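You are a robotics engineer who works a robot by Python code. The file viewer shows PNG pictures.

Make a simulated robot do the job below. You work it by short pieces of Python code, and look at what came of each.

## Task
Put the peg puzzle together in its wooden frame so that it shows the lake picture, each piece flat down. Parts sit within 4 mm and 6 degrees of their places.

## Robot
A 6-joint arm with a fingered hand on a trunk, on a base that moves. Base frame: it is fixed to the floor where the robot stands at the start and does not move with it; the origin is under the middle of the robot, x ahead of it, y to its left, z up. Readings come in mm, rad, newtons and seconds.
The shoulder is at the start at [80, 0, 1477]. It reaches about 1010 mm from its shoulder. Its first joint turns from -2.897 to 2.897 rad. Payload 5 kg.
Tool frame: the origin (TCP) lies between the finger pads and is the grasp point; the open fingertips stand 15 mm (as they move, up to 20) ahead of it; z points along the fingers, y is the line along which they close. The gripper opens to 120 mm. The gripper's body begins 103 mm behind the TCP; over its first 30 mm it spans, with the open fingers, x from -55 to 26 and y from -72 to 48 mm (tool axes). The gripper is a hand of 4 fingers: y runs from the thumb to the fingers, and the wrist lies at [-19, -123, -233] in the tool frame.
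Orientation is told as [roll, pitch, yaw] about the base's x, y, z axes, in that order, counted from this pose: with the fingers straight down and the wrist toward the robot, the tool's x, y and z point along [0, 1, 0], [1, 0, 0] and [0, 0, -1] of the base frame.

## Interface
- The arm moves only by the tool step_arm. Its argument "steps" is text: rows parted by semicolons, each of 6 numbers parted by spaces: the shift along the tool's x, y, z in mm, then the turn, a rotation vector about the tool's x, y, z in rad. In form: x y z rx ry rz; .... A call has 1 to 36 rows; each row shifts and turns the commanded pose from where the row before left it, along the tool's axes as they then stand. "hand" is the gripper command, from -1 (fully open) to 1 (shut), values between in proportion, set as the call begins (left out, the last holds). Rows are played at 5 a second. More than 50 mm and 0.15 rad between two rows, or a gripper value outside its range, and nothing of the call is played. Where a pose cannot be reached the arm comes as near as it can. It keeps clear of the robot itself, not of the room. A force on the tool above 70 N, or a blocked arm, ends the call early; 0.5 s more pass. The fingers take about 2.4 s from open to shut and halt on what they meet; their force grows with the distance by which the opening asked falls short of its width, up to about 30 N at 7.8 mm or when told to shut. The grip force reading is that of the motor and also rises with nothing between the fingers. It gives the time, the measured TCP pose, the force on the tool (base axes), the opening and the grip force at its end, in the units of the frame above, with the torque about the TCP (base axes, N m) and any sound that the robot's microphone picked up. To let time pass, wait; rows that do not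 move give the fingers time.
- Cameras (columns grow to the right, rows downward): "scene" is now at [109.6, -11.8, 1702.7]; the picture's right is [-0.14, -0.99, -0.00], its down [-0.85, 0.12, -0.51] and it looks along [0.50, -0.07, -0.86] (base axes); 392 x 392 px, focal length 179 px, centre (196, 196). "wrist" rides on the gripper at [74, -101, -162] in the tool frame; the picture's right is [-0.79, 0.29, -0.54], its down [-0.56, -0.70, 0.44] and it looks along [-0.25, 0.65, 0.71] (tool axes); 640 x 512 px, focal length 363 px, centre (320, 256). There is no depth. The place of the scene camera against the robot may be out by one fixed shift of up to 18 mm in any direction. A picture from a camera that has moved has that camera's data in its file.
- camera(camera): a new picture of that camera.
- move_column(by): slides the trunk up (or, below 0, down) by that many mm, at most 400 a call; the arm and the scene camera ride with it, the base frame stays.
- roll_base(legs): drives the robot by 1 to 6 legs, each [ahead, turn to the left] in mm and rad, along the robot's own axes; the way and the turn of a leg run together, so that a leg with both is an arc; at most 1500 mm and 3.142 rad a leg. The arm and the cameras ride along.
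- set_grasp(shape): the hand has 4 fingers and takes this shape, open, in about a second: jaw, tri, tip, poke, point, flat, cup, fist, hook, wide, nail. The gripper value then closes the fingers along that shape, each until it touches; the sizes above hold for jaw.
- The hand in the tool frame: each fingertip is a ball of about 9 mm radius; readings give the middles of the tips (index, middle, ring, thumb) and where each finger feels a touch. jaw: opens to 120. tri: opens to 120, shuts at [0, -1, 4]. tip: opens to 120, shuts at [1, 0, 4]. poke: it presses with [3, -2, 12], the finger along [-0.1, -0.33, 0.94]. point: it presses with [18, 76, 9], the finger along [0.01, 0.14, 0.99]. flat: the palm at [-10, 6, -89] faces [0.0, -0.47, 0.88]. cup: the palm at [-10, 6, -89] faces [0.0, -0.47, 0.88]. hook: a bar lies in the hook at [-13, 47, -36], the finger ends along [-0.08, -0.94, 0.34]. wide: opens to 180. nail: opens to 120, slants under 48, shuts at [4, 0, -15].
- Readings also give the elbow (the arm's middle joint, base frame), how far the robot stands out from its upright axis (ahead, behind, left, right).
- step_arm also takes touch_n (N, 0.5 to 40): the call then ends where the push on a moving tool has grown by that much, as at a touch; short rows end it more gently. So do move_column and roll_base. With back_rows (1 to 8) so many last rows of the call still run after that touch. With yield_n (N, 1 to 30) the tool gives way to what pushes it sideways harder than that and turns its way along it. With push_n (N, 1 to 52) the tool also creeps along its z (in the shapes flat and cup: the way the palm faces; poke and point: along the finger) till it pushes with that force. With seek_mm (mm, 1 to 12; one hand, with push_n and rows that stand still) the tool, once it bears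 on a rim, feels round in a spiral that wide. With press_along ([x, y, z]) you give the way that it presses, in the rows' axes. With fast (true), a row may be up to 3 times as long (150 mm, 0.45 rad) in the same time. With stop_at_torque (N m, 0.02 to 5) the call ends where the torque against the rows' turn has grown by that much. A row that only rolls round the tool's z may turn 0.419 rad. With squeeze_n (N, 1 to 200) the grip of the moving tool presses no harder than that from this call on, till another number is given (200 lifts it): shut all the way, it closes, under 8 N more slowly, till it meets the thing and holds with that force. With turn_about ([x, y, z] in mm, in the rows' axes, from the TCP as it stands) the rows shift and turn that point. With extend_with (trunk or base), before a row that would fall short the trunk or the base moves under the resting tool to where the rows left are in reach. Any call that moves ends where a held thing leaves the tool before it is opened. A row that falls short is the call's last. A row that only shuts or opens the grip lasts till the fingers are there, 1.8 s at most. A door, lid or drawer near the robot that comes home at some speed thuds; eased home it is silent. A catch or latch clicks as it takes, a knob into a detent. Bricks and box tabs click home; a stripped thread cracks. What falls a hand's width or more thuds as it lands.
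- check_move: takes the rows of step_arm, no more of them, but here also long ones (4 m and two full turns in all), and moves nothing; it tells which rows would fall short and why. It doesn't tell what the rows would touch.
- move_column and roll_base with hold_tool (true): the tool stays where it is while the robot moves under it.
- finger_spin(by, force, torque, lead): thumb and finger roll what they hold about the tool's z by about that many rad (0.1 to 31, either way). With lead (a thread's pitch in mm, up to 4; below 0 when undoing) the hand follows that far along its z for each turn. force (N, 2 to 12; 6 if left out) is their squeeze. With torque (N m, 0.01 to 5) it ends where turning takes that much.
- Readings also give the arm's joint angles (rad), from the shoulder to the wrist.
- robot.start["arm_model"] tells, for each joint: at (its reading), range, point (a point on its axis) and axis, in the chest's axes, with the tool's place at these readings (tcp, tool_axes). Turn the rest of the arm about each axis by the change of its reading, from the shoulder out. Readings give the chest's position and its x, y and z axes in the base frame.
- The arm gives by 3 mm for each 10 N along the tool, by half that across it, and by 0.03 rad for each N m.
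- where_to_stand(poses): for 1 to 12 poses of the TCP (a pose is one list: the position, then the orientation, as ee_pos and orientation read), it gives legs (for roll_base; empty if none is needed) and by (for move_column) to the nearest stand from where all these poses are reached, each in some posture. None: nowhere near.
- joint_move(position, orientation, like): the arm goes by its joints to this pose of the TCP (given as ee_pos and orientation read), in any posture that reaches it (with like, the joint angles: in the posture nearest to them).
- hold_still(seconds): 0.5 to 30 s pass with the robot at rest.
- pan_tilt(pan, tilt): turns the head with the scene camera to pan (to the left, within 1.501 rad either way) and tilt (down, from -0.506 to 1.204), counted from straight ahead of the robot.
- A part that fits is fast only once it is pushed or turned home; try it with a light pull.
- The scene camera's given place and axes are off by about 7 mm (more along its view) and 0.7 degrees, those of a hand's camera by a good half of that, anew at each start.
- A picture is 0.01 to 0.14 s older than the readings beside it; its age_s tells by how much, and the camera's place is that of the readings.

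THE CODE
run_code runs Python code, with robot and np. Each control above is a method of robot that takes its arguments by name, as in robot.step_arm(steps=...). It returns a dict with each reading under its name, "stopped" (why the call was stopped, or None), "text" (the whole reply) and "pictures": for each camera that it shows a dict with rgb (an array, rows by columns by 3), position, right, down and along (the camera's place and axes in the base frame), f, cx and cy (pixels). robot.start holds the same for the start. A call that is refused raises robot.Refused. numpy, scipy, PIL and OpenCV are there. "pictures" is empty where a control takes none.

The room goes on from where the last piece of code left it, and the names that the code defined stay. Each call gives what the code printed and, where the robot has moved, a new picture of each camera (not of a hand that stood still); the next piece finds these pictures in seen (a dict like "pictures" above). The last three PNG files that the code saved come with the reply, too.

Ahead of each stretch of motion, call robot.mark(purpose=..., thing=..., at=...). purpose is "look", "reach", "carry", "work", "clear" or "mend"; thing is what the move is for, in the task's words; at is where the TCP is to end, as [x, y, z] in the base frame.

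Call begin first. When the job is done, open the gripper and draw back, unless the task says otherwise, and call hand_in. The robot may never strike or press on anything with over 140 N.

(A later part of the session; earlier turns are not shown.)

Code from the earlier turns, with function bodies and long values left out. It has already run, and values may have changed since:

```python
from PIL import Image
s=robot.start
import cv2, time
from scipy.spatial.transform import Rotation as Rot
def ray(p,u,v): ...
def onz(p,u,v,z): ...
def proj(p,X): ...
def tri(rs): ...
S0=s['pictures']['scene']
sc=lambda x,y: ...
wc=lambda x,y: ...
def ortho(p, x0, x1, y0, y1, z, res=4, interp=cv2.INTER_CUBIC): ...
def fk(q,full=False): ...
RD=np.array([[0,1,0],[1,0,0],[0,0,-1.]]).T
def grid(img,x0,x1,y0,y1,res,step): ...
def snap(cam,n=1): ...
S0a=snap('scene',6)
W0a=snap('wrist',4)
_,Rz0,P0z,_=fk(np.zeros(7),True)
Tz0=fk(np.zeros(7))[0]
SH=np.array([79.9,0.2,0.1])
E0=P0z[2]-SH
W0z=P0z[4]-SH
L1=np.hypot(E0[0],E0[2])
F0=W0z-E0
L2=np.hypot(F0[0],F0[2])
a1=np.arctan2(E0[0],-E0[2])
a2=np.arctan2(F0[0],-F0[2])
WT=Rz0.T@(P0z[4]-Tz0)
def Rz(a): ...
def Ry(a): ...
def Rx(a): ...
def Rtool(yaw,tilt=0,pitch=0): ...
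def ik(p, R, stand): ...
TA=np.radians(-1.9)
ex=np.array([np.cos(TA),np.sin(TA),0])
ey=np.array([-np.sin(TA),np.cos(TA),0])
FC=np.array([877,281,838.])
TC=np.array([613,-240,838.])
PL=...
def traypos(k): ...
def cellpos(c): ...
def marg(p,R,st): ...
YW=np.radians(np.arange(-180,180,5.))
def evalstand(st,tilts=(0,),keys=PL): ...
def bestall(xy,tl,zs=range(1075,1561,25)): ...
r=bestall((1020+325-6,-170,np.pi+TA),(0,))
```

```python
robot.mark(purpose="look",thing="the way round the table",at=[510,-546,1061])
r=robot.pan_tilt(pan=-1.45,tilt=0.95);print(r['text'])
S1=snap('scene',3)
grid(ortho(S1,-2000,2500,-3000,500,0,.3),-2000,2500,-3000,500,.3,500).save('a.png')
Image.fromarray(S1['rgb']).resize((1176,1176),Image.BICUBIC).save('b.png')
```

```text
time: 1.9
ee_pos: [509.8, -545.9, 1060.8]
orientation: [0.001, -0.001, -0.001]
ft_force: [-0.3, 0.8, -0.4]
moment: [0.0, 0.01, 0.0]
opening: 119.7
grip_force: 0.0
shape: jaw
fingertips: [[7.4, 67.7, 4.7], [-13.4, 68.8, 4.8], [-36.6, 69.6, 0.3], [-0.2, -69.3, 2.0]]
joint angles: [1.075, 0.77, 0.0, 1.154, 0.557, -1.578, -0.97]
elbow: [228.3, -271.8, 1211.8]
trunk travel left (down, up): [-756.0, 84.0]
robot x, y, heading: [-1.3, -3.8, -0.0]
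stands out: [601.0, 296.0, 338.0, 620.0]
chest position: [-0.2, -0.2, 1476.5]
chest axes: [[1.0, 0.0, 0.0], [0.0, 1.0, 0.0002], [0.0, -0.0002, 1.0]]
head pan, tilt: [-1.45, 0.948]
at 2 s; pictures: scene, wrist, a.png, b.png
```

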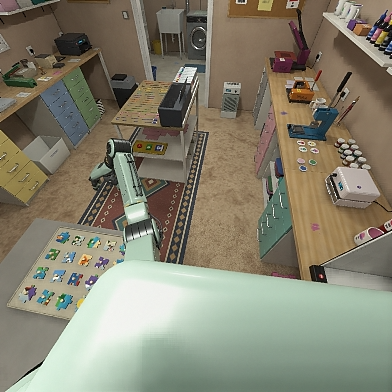

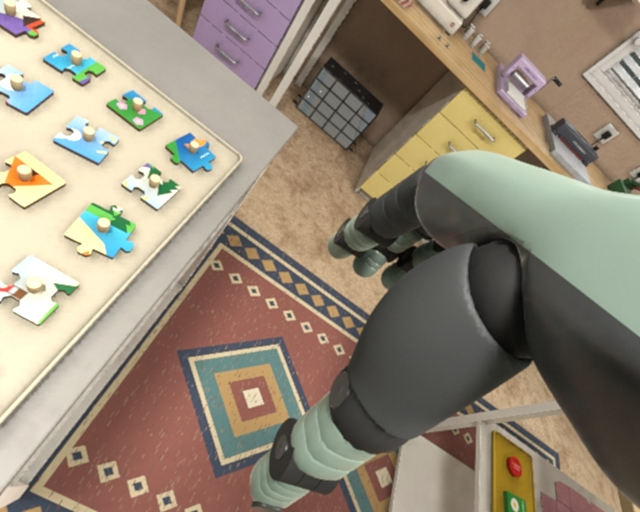

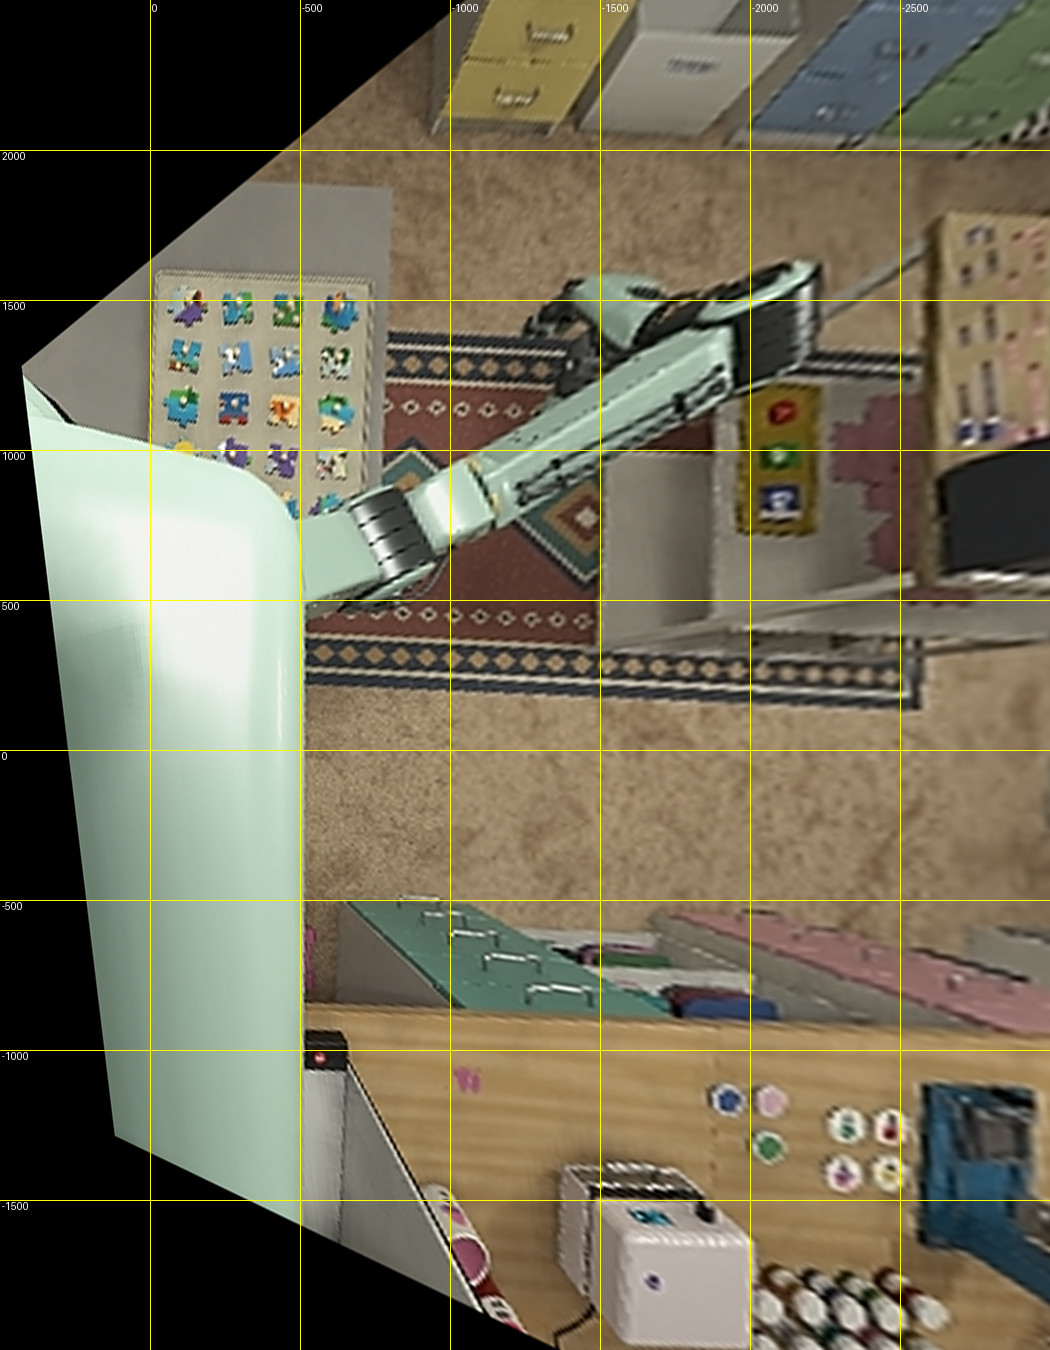

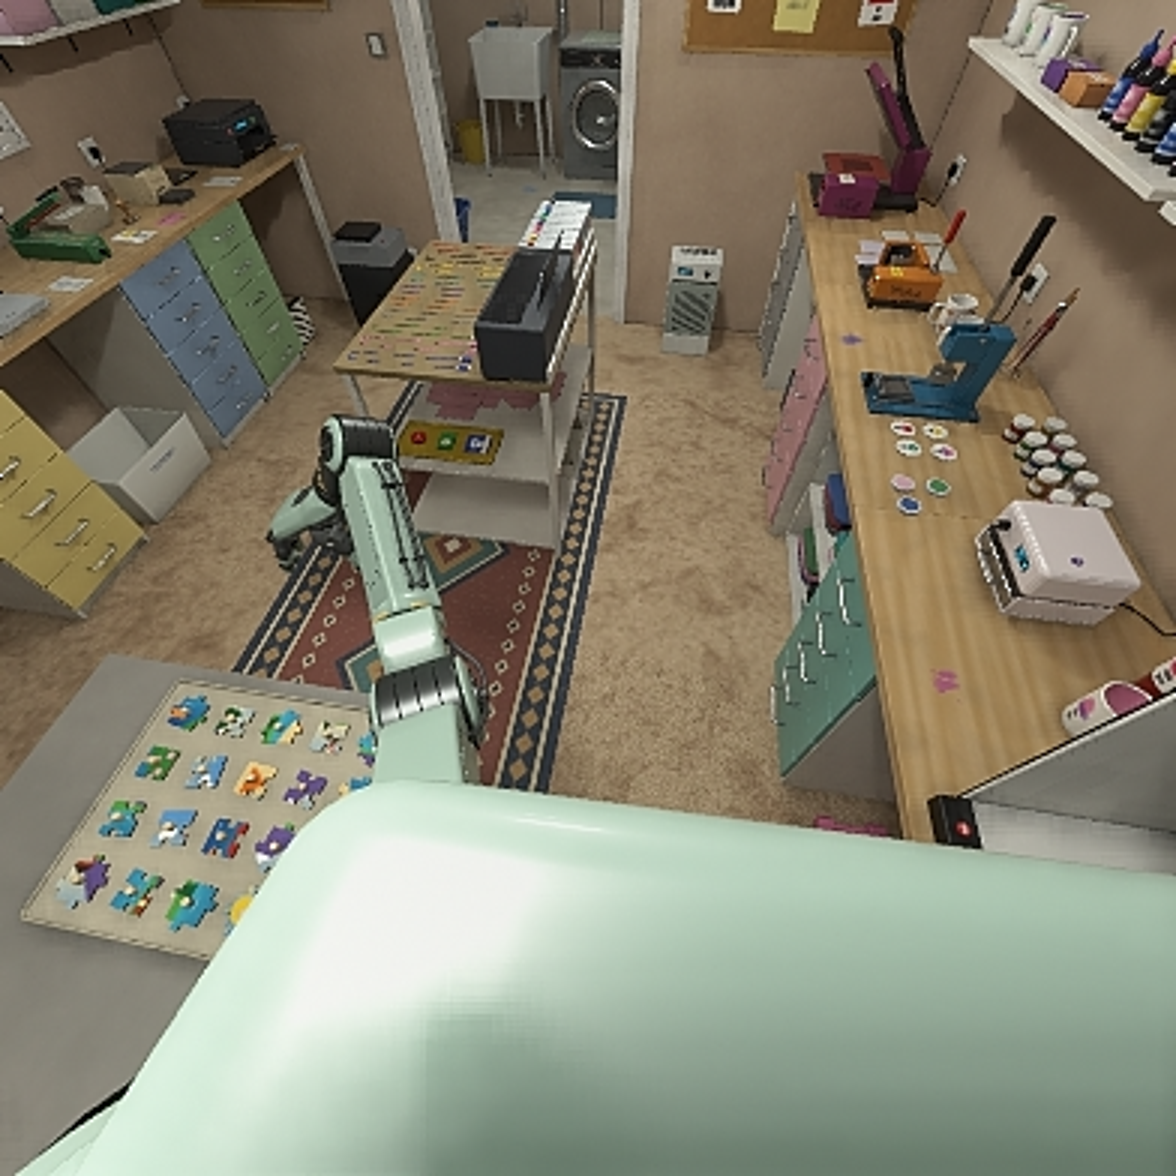

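```python
from scipy.interpolate import CubicSpline, PchipInterpolator
from scipy.spatial.transform import Slerp
LAST=r
def Rof(o): return Rot.from_euler('xyz',o).as_matrix()@RD
def oof(R): return Rot.from_matrix(R@RD.T).as_euler('xyz')
def pose(r=None):
    r=r or LAST
    return np.array(r['ee_pos'],float),Rof(r['orientation'])
def rows_from(p,R,seq):
    out=[]
    for p1,R1 in seq:
        d=R.T@(p1-p);w=Rot.from_matrix(R.T@R1).as_rotvec()
        out.append(np.r_[d,w]);p,R=p1,R1
    return out
def rtxt(rows): return '; '.join('%.3f %.3f %.3f %.5f %.5f %.5f'%tuple(x) for x in rows)
print(robot.where_to_stand(poses=[[955,380,835,0,0,3.0],[800,-380,835,0,0,3.0],[440,-100,835,0,0,3.14]])['text'])
print(robot.where_to_stand(poses=[[440,-380,838,0,0,3.14],[440,-100,838,0,0,3.14],[850,280,838,0,0,2.4]])['text'])
print(robot.where_to_stand(poses=[[440,-1400,1000,0,0,-1.57]])['text'])
p,R=pose()
seq=[(np.array([330,-330,1050.]),Rtool(np.radians(85.))),(np.array([420,0,1060.]),Rtool(np.radians(80.))),(np.array([300,330,1080.]),Rtool(np.radians(70.)))]
for a,b in seq: print(ik(a,b,(0,0,0,1477)))
print(robot.check_move(steps=rtxt(rows_from(p,R,seq)))['text'])
```

```text
legs: None
by: None
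legs: None
by: None
legs: [[0.0, -1.279], [783.0, 0.0], [0.0, 1.279]]
by: 0.0
(array([ 1.053,  0.464,  1.683,  0.708, -2.587, -2.008]), np.float64(557.7517293888004), array([ 187.148, -188.124, 1130.314]), array([ 338.656, -454.166, 1282.976]))
(array([ 0.353,  0.135,  2.225,  0.883, -2.268, -1.13 ]), np.float64(404.49467669615103), array([ 167.408,  -32.081, 1078.943]), array([ 417.801, -124.448, 1292.976]))
(array([-0.813,  0.014,  2.458,  0.252, -1.858, -0.26 ]), np.float64(329.52705798678454), array([ 110.36 ,   32.413, 1070.575]), array([ 276.225,  207.825, 1312.976]))
would fall short: row 1, 2, 3 (row 1: joint 5 at its end (1 is at the shoulder); short by 165.0 mm and 0.873 rad; another posture of the arm reaches the last pose; with extend_with the robot looks for a place from which the rows are in reach)
fingertips at the last pose, as now bent (base frame): [[314.0, 396.0, 1074.0], [335.0, 389.0, 1073.0], [356.0, 382.0, 1078.0], [275.0, 264.0, 1076.0]]
at 2 s; pictures: scene, wrist
```

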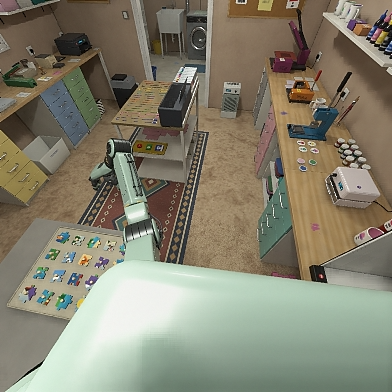

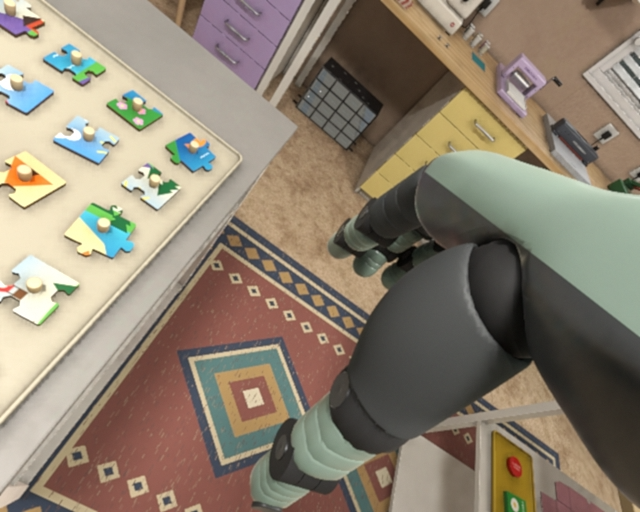

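```python
LOG=[];PICS=[]
def path(wps,vmax=42.,wmax=0.125,ramp=3,start=None,minrows=2):
    """wps: list of (p,R); smooth curve from the current pose through them; returns list of poses, one per row"""
    p0,R0_=start or pose()
    P=np.array([p0]+[w[0] for w in wps],float);Rs=Rot.from_matrix([R0_]+[w[1] for w in wps])
    c=np.maximum(np.maximum(np.linalg.norm(np.diff(P,axis=0),axis=1)/vmax,(Rs[:-1].inv()*Rs[1:]).magnitude()/wmax),1e-3)
    u=np.r_[0,np.cumsum(c)]
    f=PchipInterpolator(u,P) if len(P)>2 else (lambda t:P[0]+np.outer(np.atleast_1d(t)/u[-1],P[1]-P[0]))
    sl=Slerp(u,Rs)
    t=np.linspace(0,u[-1],400);PP=f(t);RR=sl(t)
    cc=np.r_[0,np.cumsum(np.maximum(np.maximum(np.linalg.norm(np.diff(PP,axis=0),axis=1)/vmax,(RR[:-1].inv()*RR[1:]).magnitude()/wmax),1e-9))]
    n=minrows
    while True:
        i=np.arange(n);v=np.minimum(np.minimum((i+.6)/ramp,(n-1-i+.5)/ramp),1)
        if v.sum()>=cc[-1]: break
        n+=1
    tt=np.clip(np.interp(np.cumsum(v)/v.sum()*cc[-1],cc,t),0,u[-1])
    return list(zip(f(tt),sl(tt).as_matrix()))
def brief(r):
    print('t',r['time'],'pos',r['ee_pos'],'ori',r['orientation'],'F',r['ft_force'],'open',r['opening'],'grip',r['grip_force'],'stopped',r['stopped'],'q',r['joint angles'],'chestz',r['chest position'][2])
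def play(seq,start=None,**kw):
    global LAST
    p,R=start or pose()
    rows=rows_from(p,R,seq)
    assert len(rows)<=36,len(rows)
    LAST=robot.step_arm(steps=rtxt(rows),**kw);LOG.append({k:v for k,v in LAST.items() if k!='pictures'});brief(LAST)
    return LAST
def keep(name,cam='wrist',n=3):
    p=snap(cam,n);p['name']=name;p['cam']=cam;p['ee']=pose();p['reading']={k:v for k,v in LAST.items() if k!='pictures'};PICS.append(p);return p
robot.mark(purpose="reach",thing="puzzle pieces (hand into travel pose, past the tray)",at=[230,400,1050])
LAST=robot.set_grasp(shape='tip');print(LAST['text'])
seq=path([(np.array([410,-330,1030.]),Rtool(np.radians(5.)))])
print(len(seq),robot.check_move(steps=rtxt(rows_from(*pose(),seq)))['text'])
print(ik(*seq[-1],(0,0,0,1477)))
```

```text
time: 2.8
ee_pos: [509.7, -545.9, 1060.9]
orientation: [0.001, -0.001, -0.001]
ft_force: [-0.6, -0.2, 0.0]
moment: [-0.01, 0.02, -0.02]
opening: 116.0
grip_force: 0.0
shape: tip
fingertips: [[0.4, 62.6, 4.9], [-12.0, -4.2, -53.7], [-33.0, -8.6, -59.6], [0.0, -70.1, 2.3]]
joint angles: [1.075, 0.77, 0.0, 1.154, 0.557, -1.578, -0.97]
elbow: [228.3, -271.8, 1211.8]
trunk travel left (down, up): [-756.0, 84.0]
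robot x, y, heading: [-1.3, -3.8, -0.0]
stands out: [584.0, 296.0, 338.0, 620.0]
chest position: [-0.3, -0.2, 1476.5]
chest axes: [[1.0, 0.0, 0.0], [0.0, 1.0, 0.0002], [0.0, -0.0002, 1.0]]
head pan, tilt: [-1.45, 0.948]
9 every row is in reach
fingertips at the last pose, as now bent (base frame): [[472.0, -324.0, 1024.0], [406.0, -343.0, 1083.0], [403.0, -364.0, 1089.0], [339.0, -337.0, 1027.0]]
(array([ 1.044,  0.211,  2.013,  0.604, -1.857, -0.847]), np.float64(468.47755493432174), array([ 141.792, -106.328, 1087.165]), array([ 289.224, -360.086, 1262.976]))
at 3 s; pictures: scene, wrist
```

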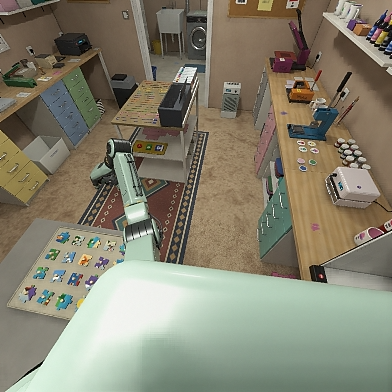

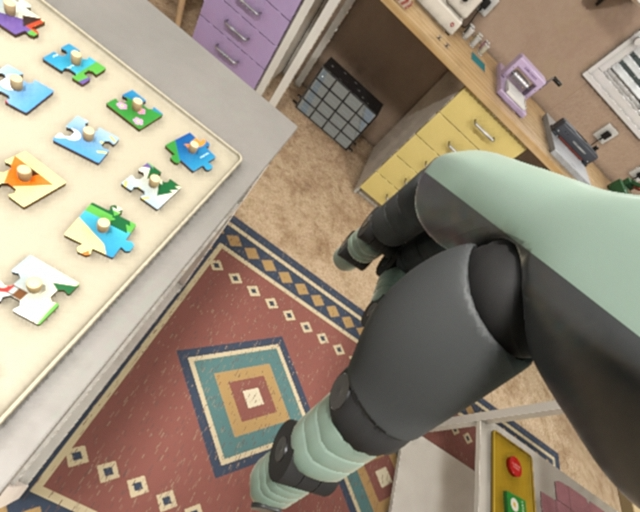

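```python
seq=path([(np.array([410,-340,1030.]),Rtool(np.radians(9.)))])
play(seq,hand=0.5)
print(LAST['fingertips'],LAST['stands out'])
W1=keep('tray_near')
Image.fromarray(ortho(W1,370,870,-450,-30,820,2.6)).save('a.png')
```

```text
t 5.1 pos [408.4, -342.3, 1028.6] ori [0.002, -0.004, 0.155] F [0.4, -0.5, 0.2] open 29.0 grip 0.0 stopped None q [1.065, 0.248, 0.0, 1.957, 0.639, -1.88, -0.916] chestz 1476.5
[[1.3, 22.1, 4.4], [-12.5, -3.7, -54.3], [-32.8, -9.0, -66.4], [-0.8, -25.5, 4.2]] [463.0, 296.0, 338.0, 438.0]
at 5 s; pictures: scene, wrist, a.png
```

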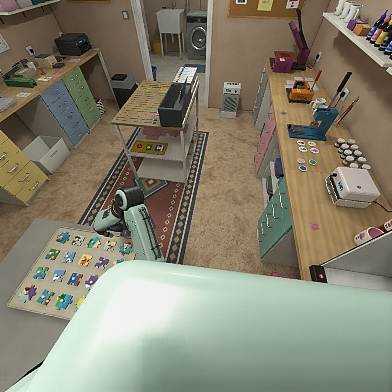

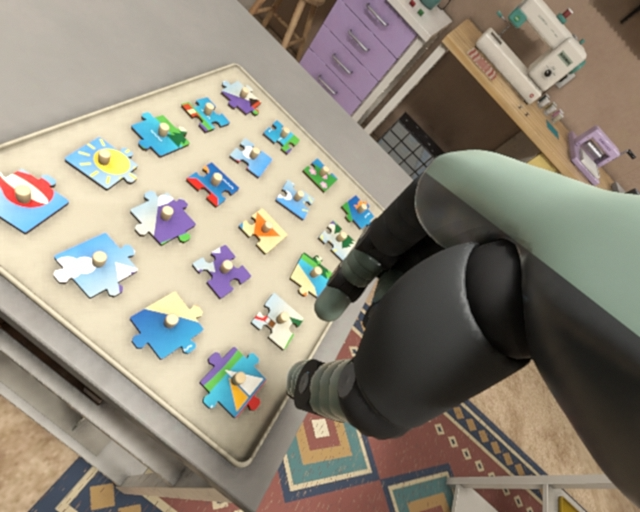

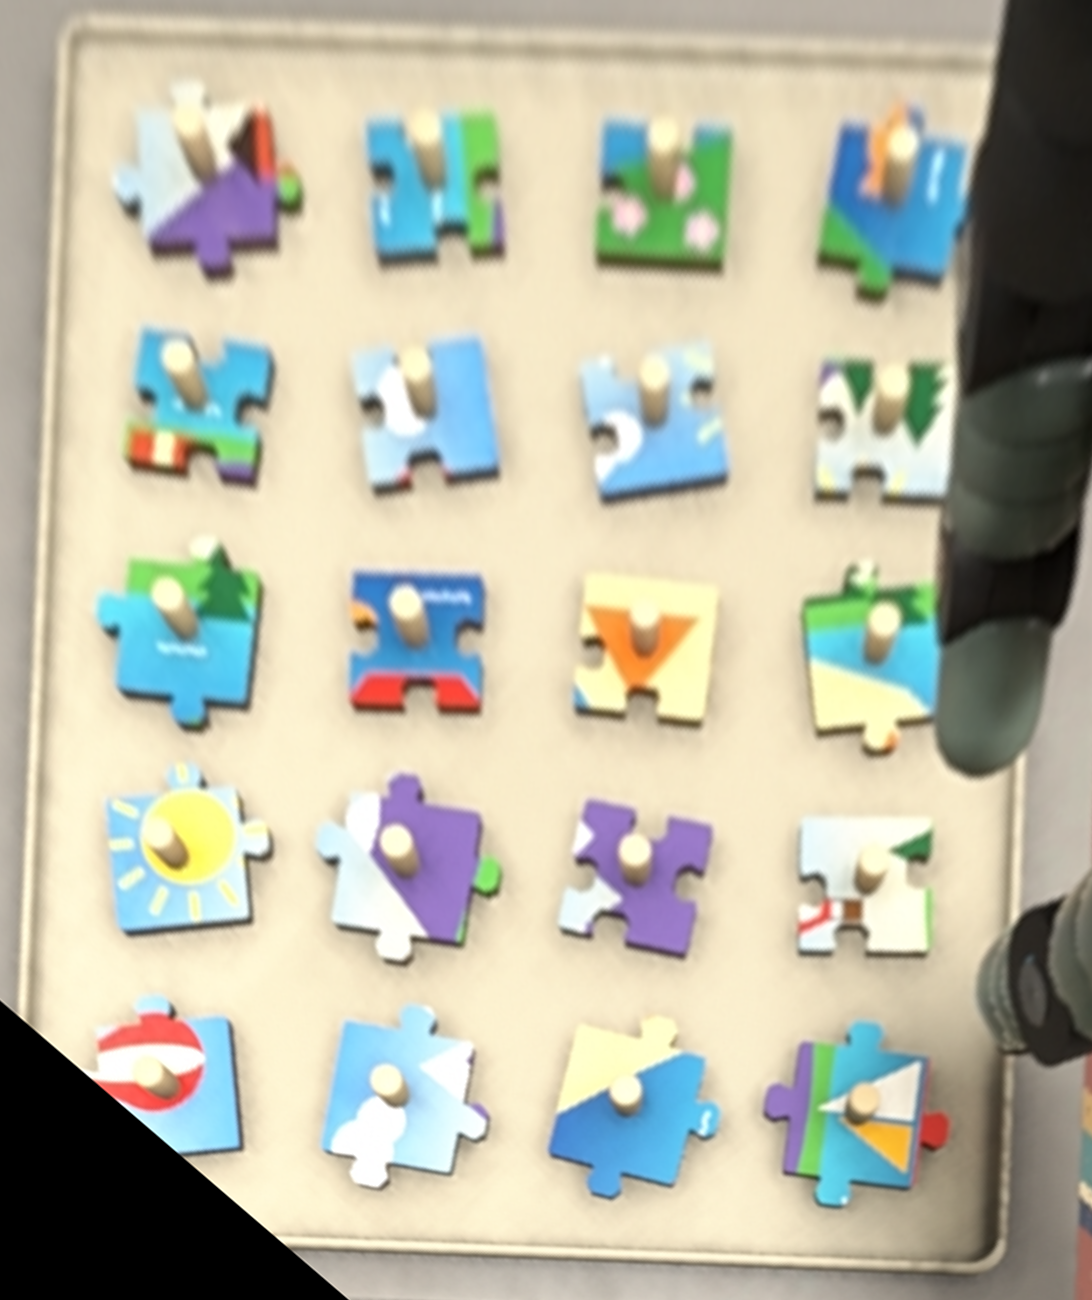

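```python
seq=path([(np.array([450,0,1030.]),Rtool(np.radians(10.))),(np.array([400,250,1030.]),Rtool(np.radians(10.))),(np.array([270,410,1030.]),Rtool(np.radians(12.)))])
print(len(seq),robot.check_move(steps=rtxt(rows_from(*pose(),seq)))['text'])
for a,b in seq[::3]+seq[-1:]: print(a,ik(a,b,(0,0,0,1477))[:3])
```

```text
23 every row is in reach
fingertips at the last pose, as now bent (base frame): [[290.0, 417.0, 1024.0], [268.0, 399.0, 1083.0], [268.0, 378.0, 1095.0], [244.0, 406.0, 1025.0]]
[ 410.7   -334.567 1028.649] (array([ 1.056,  0.236,  1.971,  0.637, -1.879, -0.909]), np.float64(480.59834579577284), array([ 145.367, -115.429, 1090.354]))
[ 432.525 -240.302 1029.22 ] (array([ 0.875,  0.096,  2.164,  0.571, -1.844, -0.759]), np.float64(423.4308948335636), array([ 129.679,  -59.376, 1075.601]))
[ 446.535 -120.164 1029.778] (array([ 0.573, -0.061,  2.349,  0.428, -1.761, -0.544]), np.float64(365.23359818570196), array([  91.592,   -7.345, 1068.401]))
[ 449.999    0.776 1030.   ] (array([ 0.157, -0.159,  2.446,  0.198, -1.666, -0.249]), np.float64(333.39310916343555), array([  53.958,    4.303, 1069.009]))
[ 436.425  120.824 1030.   ] (array([-0.324, -0.168,  2.455, -0.09 , -1.645,  0.113]), np.float64(330.61942435289), array([  51.387,   -9.366, 1069.272]))
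[ 404.356  237.43  1030.   ] (array([-0.761, -0.085,  2.375, -0.343, -1.72 ,  0.434]), np.float64(356.7953224399902), array([  82.915,    3.069, 1068.186]))
[ 343.106  340.678 1030.   ] (array([-1.114,  0.024,  2.256, -0.517, -1.817,  0.673]), np.float64(394.8696603273264), array([ 101.315,   43.789, 1071.058]))
[ 275.159  405.689 1030.   ] (array([-1.355,  0.109,  2.152, -0.617, -1.893,  0.835]), np.float64(427.12361249291206), array([  97.575,   80.972, 1076.611]))
[ 270.  410. 1030.] (array([-1.371,  0.115,  2.143, -0.623, -1.898,  0.846]), np.float64(429.7608522498649), array([  96.828,   83.868, 1077.173]))
at 5 s; pictures: scene, wrist
```

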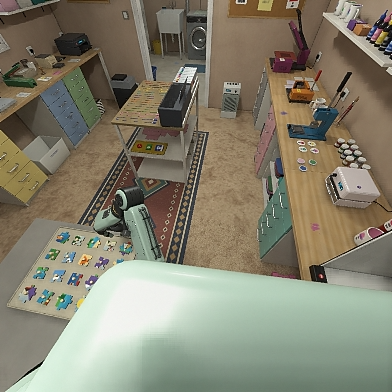

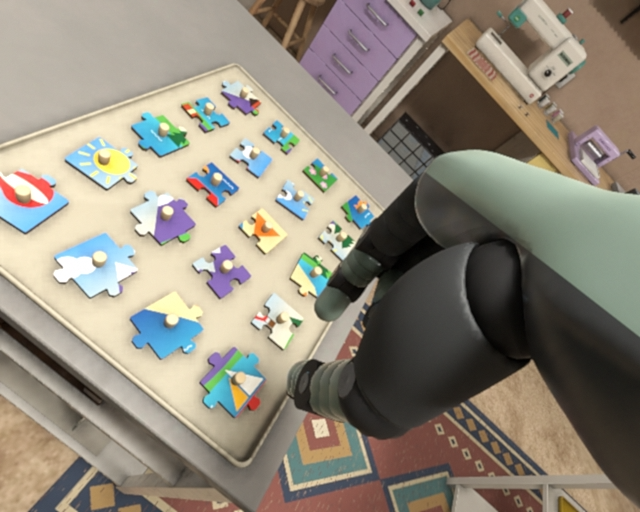

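```python
seq=path([(np.array([445,0,1040.]),Rtool(np.radians(12.))),(np.array([385,250,1045.]),Rtool(np.radians(14.))),(np.array([245,390,1050.]),Rtool(np.radians(16.)))])
c=robot.check_move(steps=rtxt(rows_from(*pose(),seq)))['text'];print(c)
if c.startswith('every'):
    play(seq);print(LAST['stands out'])
    W2=keep('base_look')
    grid(ortho(W2,0,700,0,800,250,1.5),0,700,0,800,1.5,100).save('a.png')
```

```text
every row is in reach
fingertips at the last pose, as now bent (base frame): [[264.0, 398.0, 1045.0], [243.0, 378.0, 1104.0], [245.0, 357.0, 1115.0], [219.0, 384.0, 1045.0]]
t 10.0 pos [243.3, 390.3, 1048.4] ori [-0.008, 0.002, 0.277] F [0.8, 0.7, 0.6] open 28.9 grip 0.1 stopped None q [-1.422, 0.079, 0.0, 2.255, -0.634, -1.958, 0.782] chestz 1476.6
[300.0, 296.0, 448.0, 338.0]
at 10 s; pictures: scene, wrist, a.png
```

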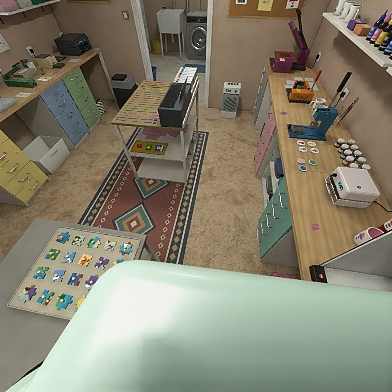

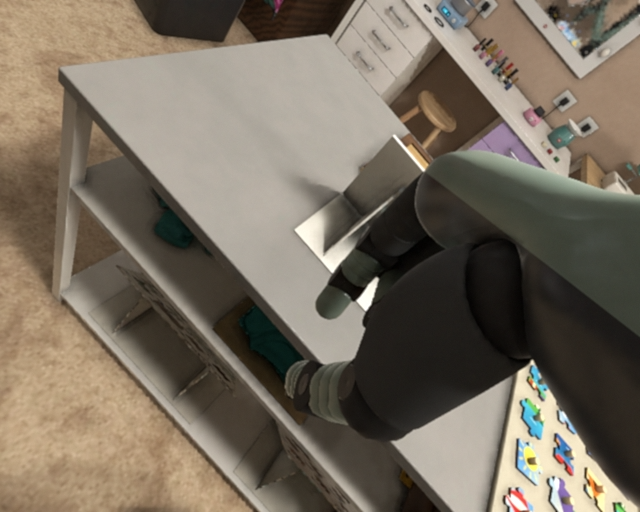

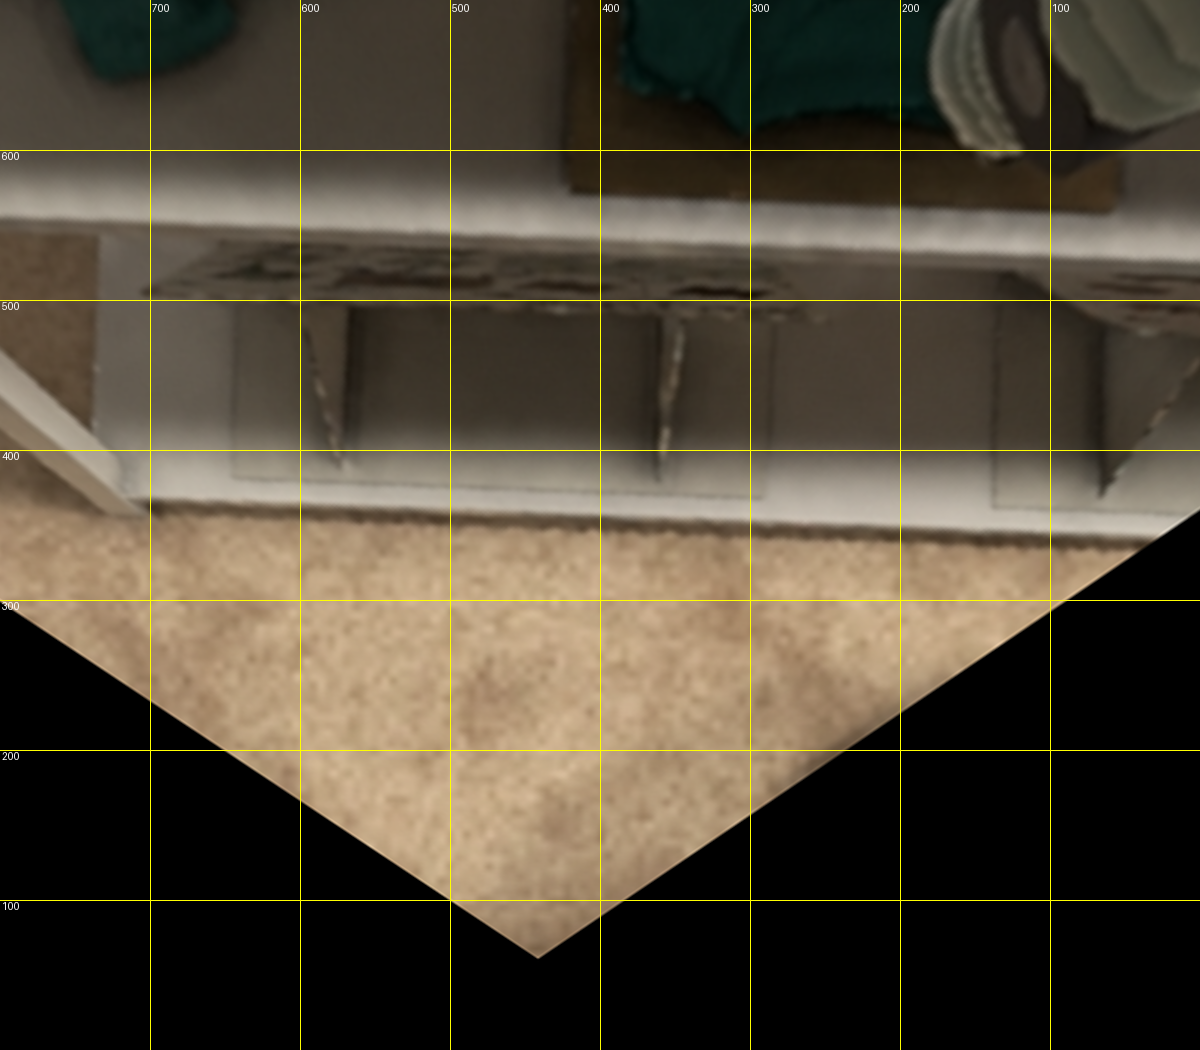

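```python
robot.mark(purpose="reach",thing="wooden frame and pieces (drive to the table's other side)",at=[1100,-600,1050])
LAST=robot.pan_tilt(pan=0.0,tilt=1.0)
LAST=robot.roll_base(legs=[[-55,-1.604]]);print(LAST['text'])
W3=keep('drive1');S3=keep('drive1s','scene')
```

```text
time: 17.0
ee_pos: [351.7, -217.8, 1048.9]
orientation: [-0.005, 0.005, -1.315]
ft_force: [-0.9, -0.4, 1.1]
moment: [-0.04, 0.01, 0.03]
opening: 28.9
grip_force: 0.0
shape: tip
fingertips: [[1.3, 24.3, 5.1], [-11.3, -4.3, -55.1], [-32.8, -9.0, -66.4], [0.0, -25.5, 3.0]]
joint angles: [-1.419, 0.08, 0.0, 2.257, -0.628, -1.958, 0.78]
elbow: [34.7, -58.4, 1074.6]
trunk travel left (down, up): [-756.0, 84.0]
robot x, y, heading: [-34.3, 36.8, -1.588]
stands out: [301.0, 296.0, 447.0, 338.0]
chest position: [-34.2, 35.8, 1477.3]
chest axes: [[-0.021, -0.9998, -0.0003], [0.9998, -0.021, -0.0001], [0.0001, -0.0003, 1.0]]
head pan, tilt: [0.0, 1.0]
at 17 s; pictures: scene, wrist
```

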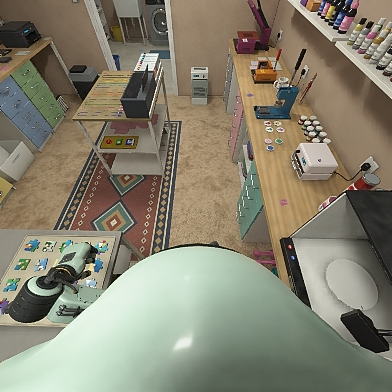

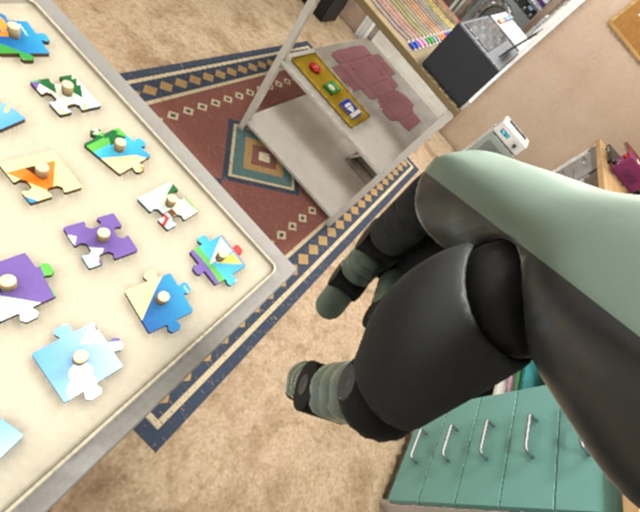

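```python
LAST=robot.roll_base(legs=[[490,0],[790,1.559],[420,0]]);print(LAST['text'])
W4=keep('drive2');S4=keep('drive2s','scene')
grid(ortho(S4,500,2600,-1800,1200,0,.45),500,2600,-1800,1200,.45,250).save('a.png')
```

```text
time: 27.5
ee_pos: [1122.4, -588.8, 1050.8]
orientation: [-0.005, 0.005, 0.261]
ft_force: [0.2, 0.0, 0.8]
moment: [0.0, 0.02, -0.03]
opening: 28.9
grip_force: 0.2
shape: tip
fingertips: [[1.3, 24.3, 5.1], [-11.3, -4.3, -55.1], [-32.8, -9.0, -66.4], [0.0, -25.5, 3.0]]
joint angles: [-1.419, 0.082, 0.0, 2.255, -0.63, -1.96, 0.782]
elbow: [960.4, -904.3, 1073.2]
trunk travel left (down, up): [-756.0, 84.0]
robot x, y, heading: [868.6, -973.8, -0.021]
stands out: [301.0, 296.0, 448.0, 338.0]
chest position: [871.5, -975.3, 1480.3]
chest axes: [[0.9999, -0.0173, -0.0008], [0.0173, 0.9999, -0.0001], [0.0008, 0.0001, 1.0]]
head pan, tilt: [0.0, 1.0]
cut short: leg 2
at 27 s; pictures: scene, wrist, a.png
```

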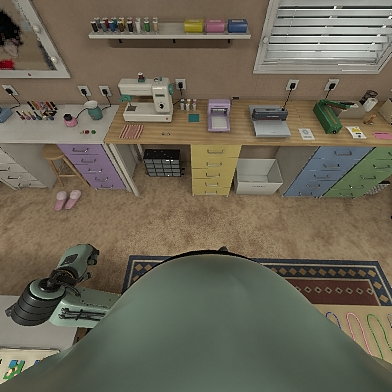

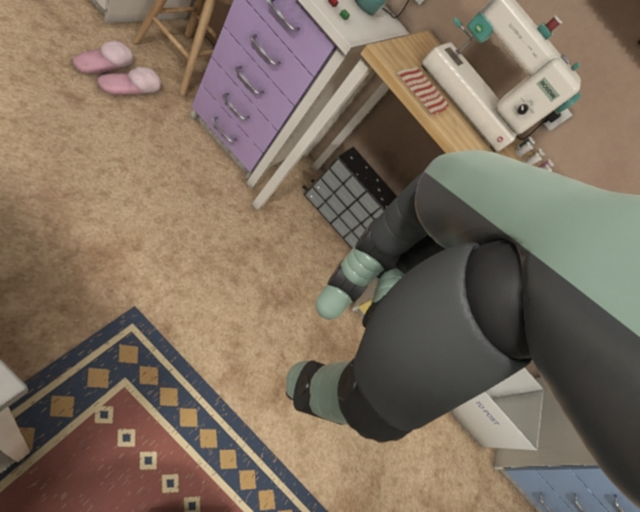

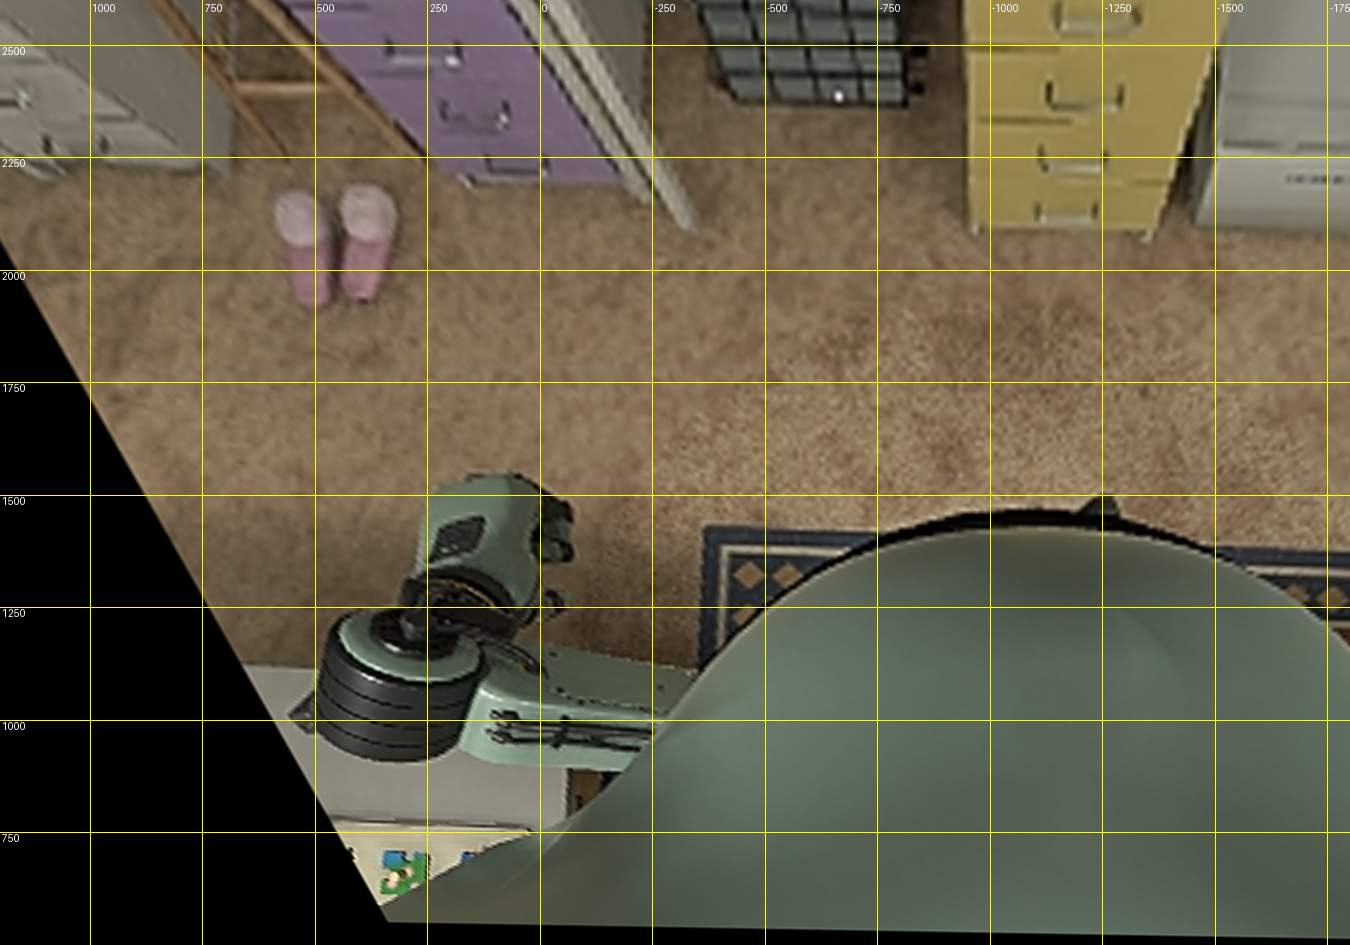

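```python
print(LAST['stopped'],{k:v for k,v in LAST.items() if 'cut' in k or 'sound' in k})
def sbs(ims,name):
    h=max(i.shape[0] for i in ims)
    Image.fromarray(np.hstack([np.pad(i,((0,h-i.shape[0]),(0,6),(0,0))) for i in ims])).save(name)
for zz in range(808,830,2):
    a=[cv2.cvtColor(ortho(p,570,750,-410,-250,zz,2),cv2.COLOR_RGB2LAB).astype(np.float32)[...,2] for p in (W0a,W1,W3)]
    print(zz,[np.round(cv2.phaseCorrelate(a[i],a[j],cv2.createHanningWindow(a[0].shape[::-1],cv2.CV_32F))[0],1)/2 for i,j in((0,1),(0,2),(1,2))])
sbs([ortho(p,370,870,-490,-200,818,1.8) for p in (W0a,W1,W3)],'a.png')
print(onz(W0a,*wc(1040,440),810),onz(W4,27,388,810),onz(W3,293,268,810),onz(W2,60,69,810),onz(W2,328,35,810))
```

```text
None {'cut short': 'leg 2'}
808 [array([ 2.55, -1.  ]), array([-2.65, -1.05]), array([-5.95,  0.1 ])]
810 [array([ 1.9 , -0.55]), array([-4.6, -1.3]), array([-7.4,  0. ])]
812 [array([0.2, 0. ]), array([-6.55, -1.  ]), array([-7.95, -0.05])]
814 [array([-0.05, -0.  ]), array([-8.1, -0.9]), array([-8.4 , -1.85])]
816 [array([-1.3 ,  0.15]), array([-10.4,  -0.9]), array([-9.5, -1.5])]
818 [array([-2.1,  2.4]), array([-12.  ,  -0.55]), array([-10.45,  -1.  ])]
820 [array([-2.75,  2.85]), array([-13.6 ,  -0.55]), array([-10.65,  -2.95])]
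822 [array([-3.9,  2.2]), array([-15.6,  -0.5]), array([-12.45,  -3.05])]
824 [array([-4.9 ,  3.55]), array([-17.2 ,  -0.15]), array([-12.6 ,  -3.55])]
826 [array([-5.9,  4.5]), array([-19.1 ,  -0.45]), array([-13.95,  -4.9 ])]
828 [array([-6.6 ,  5.45]), array([-21.1,  -0.1]), array([-15.4 ,  -4.65])]
[1024.993 -474.582  810.   ] [1037.939 -478.432  810.   ] [ 369.649 -432.061  810.   ] [403.107 793.472 810.   ] [1061.805  766.689  810.   ]
at 27 s; pictures: a.png
```

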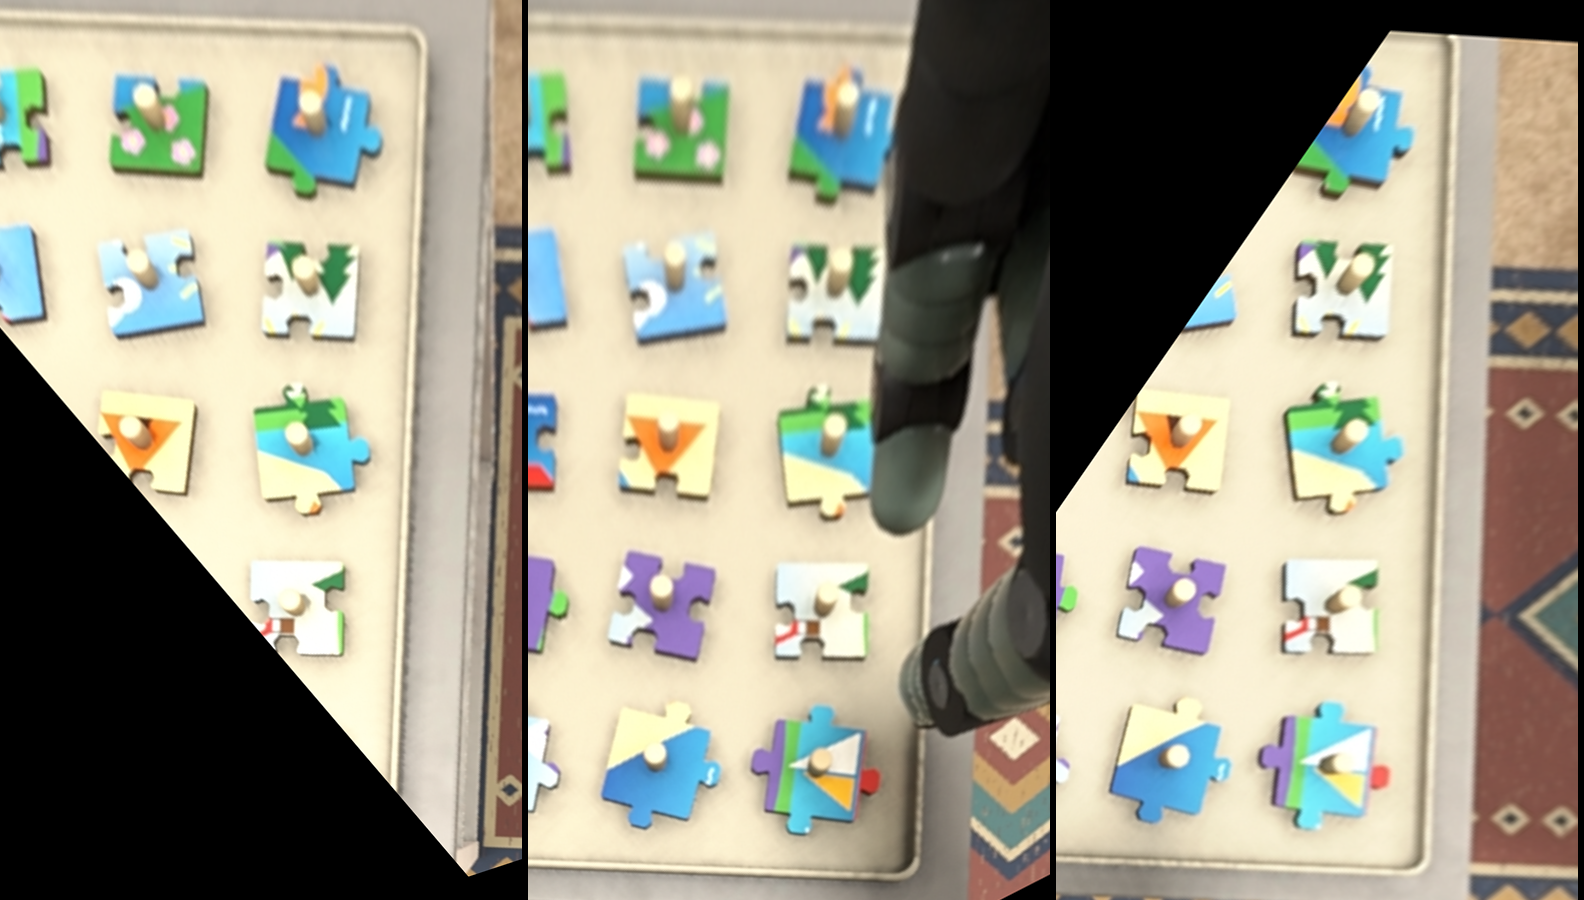

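```python
# piece centres and skews read from the rectified picture (z=820, 2.6 px/mm)
cen={(0,0):(205,180,8),(0,1):(434,183,4),(0,2):(663,193,-3),(0,3):(893,197,-10),(1,0):(198,403,-8),(1,1):(427,413,8),(1,2):(655,420,8),(1,3):(882,428,-2),
(2,0):(189,632,-7),(2,1):(418,638,-1),(2,2):(646,646,-6),(2,3):(876,655,7),(3,0):(179,859,6),(3,1):(405,866,-9),(3,2):(636,877,-11),(3,3):(866,885,-1),
(4,0):(168,1085,5),(4,1):(398,1096,-10),(4,2):(628,1104,-15),(4,3):(855,1114,-8)}
TP={};SK={}
for k,(u,v,a) in cen.items():
    X=np.array([870-v/2.6,-30-u/2.6,820]);uv=proj(W1,X);TP[k]=onz(W1,*uv,812);SK[k]=a
print(np.array([TP[k][:2] for k in TP]).reshape(5,8))
FC=np.mean([onz(S0,*sc(x,y),810) for x,y in((470,195),(667,180),(665,298),(450,320))],0);print(FC)
print(onz(S0,*sc(1050,365),812),TP[(2,2)])
FC=np.array([888,281,826.])
def traypos(k): return np.array([*TP[k][:2],826.])
def rotof(k): return np.radians(PL[k][1]-SK[k])+TA
YW=np.radians(np.arange(-180,180,3.))
ZS=np.arange(1075,1561,25)
def table(xy,tilts=(0,)):
    same={};sep={}
    for k in PL:
        b1=(-9,);b2=(-9,)
        for t in tilts:
            A=np.array([marg(traypos(k),Rtool(YW,t),(*xy,z)) for z in ZS]);B=np.array([marg(cellpos(PL[k][0]),Rtool(YW+rotof(k),t),(*xy,z)) for z in ZS])
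            m=np.minimum(A,B);i,j=np.unravel_index(m.argmax(),m.shape)
            if m[i,j]>b1[0]: b1=(round(float(m[i,j]),2),int(ZS[i]),round(np.degrees(YW[j])),round(np.degrees(t)))
            m=np.minimum(A.max(0),B.max(0));j=m.argmax()
            if m[j]>b2[0]: b2=(round(float(m[j]),2),int(ZS[A[:,j].argmax()]),int(ZS[B[:,j].argmax()]),round(np.degrees(YW[j])),round(np.degrees(t)))
        same[k]=b1;sep[k]=b2
    return same,sep
for gap in (313,):
  for y in (-350,-300,-250,-200,-150):
    for tl in ((0,),np.radians([-15,0,15])):
        a,b=table((1049+gap+y*0.028,y,np.pi+TA),tl)
        print(gap,y,len(tl),[(k,a[k][0],b[k][0]) for k in a if a[k][0]<0.08])
```

```text
[[ 811.719 -105.128  810.519 -195.104  806.568 -285.072  804.975 -375.426]
 [ 724.087 -102.378  720.139 -192.354  717.371 -281.93   714.21  -371.107]
 [ 634.095  -98.841  631.722 -188.818  628.564 -278.396  625.014 -368.752]
 [ 544.887  -94.911  542.126 -183.711  537.792 -274.468  534.638 -364.825]
 [ 456.071  -90.589  451.741 -180.961  448.59  -271.326  444.654 -360.505]]
[881.896 283.051 810.   ]
[ 618.77  -285.685  812.   ] [ 628.564 -278.396  812.   ]
313 -350 1 [((0, 0), -0.0, 0.28), ((0, 2), 0.03, 0.34), ((3, 3), -0.13, -0.13), ((4, 0), -0.05, -0.05), ((4, 1), -0.18, -0.18), ((4, 3), -0.11, -0.11)]
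313 -350 3 [((0, 0), 0.05, 0.33), ((3, 3), -0.11, -0.11), ((4, 0), 0.03, 0.03), ((4, 1), -0.17, -0.17), ((4, 3), -0.1, -0.1)]
313 -300 1 [((0, 0), 0.07, 0.38), ((3, 3), -0.05, -0.05), ((4, 1), -0.08, -0.08), ((4, 3), -0.03, -0.02)]
313 -300 3 [((3, 3), -0.03, -0.03), ((4, 1), -0.06, -0.06), ((4, 3), -0.02, -0.02)]
313 -250 1 [((3, 3), 0.04, 0.04), ((4, 1), 0.01, 0.01), ((4, 3), -0.03, 0.01)]
313 -250 3 [((3, 3), 0.04, 0.04), ((4, 1), 0.04, 0.04), ((4, 3), 0.01, 0.02)]
313 -200 1 [((4, 1), 0.04, 0.06), ((4, 3), -0.06, 0.0)]
313 -200 3 [((4, 1), 0.07, 0.1), ((4, 3), -0.01, 0.04)]
313 -150 1 [((4, 1), 0.03, 0.09), ((4, 2), 0.07, 0.14), ((4, 3), -0.19, 0.01)]
313 -150 3 [((4, 1), 0.07, 0.12), ((4, 3), -0.08, 0.03)]
at 27 s; pictures: none, as the robot has not moved
```

```python
def sim(x,y,h,legs):
    for d,a in legs:
        if abs(a)<1e-6: x+=d*np.cos(h);y+=d*np.sin(h)
        else: r_=d/a;x+=r_*(np.sin(h+a)-np.sin(h));y-=r_*(np.cos(h+a)-np.cos(h));h+=a
        print(round(x),round(y),round(h,3))
legs=[[130,0],[920,1.565],[290,1.565]]
sim(871,-975,-0.0173,legs)
LAST=robot.roll_base(legs=legs);print(LAST['text'])
W5=keep('drive3');S5=keep('drive3s','scene',5)
grid(ortho(S5,300,1200,-600,850,806,1.),300,1200,-600,850,1.,100).save('a.png')
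Image.fromarray(S5['rgb']).resize((1176,1176),Image.BICUBIC).save('b.png')
```

```text
1001 -977 -0.017
1599 -403 1.548
1419 -214 3.113
time: 38.7
ee_pos: [1165.1, -602.2, 1051.6]
orientation: [-0.004, 0.003, -2.881]
ft_force: [0.0, 0.5, 0.0]
moment: [-0.02, 0.04, 0.01]
opening: 28.9
grip_force: 0.1
shape: tip
fingertips: [[1.3, 24.3, 5.1], [-11.3, -4.3, -55.1], [-32.8, -9.0, -66.4], [0.0, -25.5, 3.0]]
joint angles: [-1.396, 0.086, 0.0, 2.253, -0.614, -1.955, 0.77]
elbow: [1320.0, -285.4, 1075.5]
trunk travel left (down, up): [-756.0, 84.0]
robot x, y, heading: [1415.6, -216.1, 3.121]
stands out: [299.0, 298.0, 447.0, 338.0]
chest position: [1426.3, -215.5, 1479.2]
chest axes: [[-0.9998, 0.0199, 0.0071], [-0.0199, -0.9998, 0.001], [0.0072, 0.0009, 1.0]]
head pan, tilt: [0.0, 1.0]
cut short: leg 2, 3
at 39 s; pictures: scene, wrist, a.png, b.png
```

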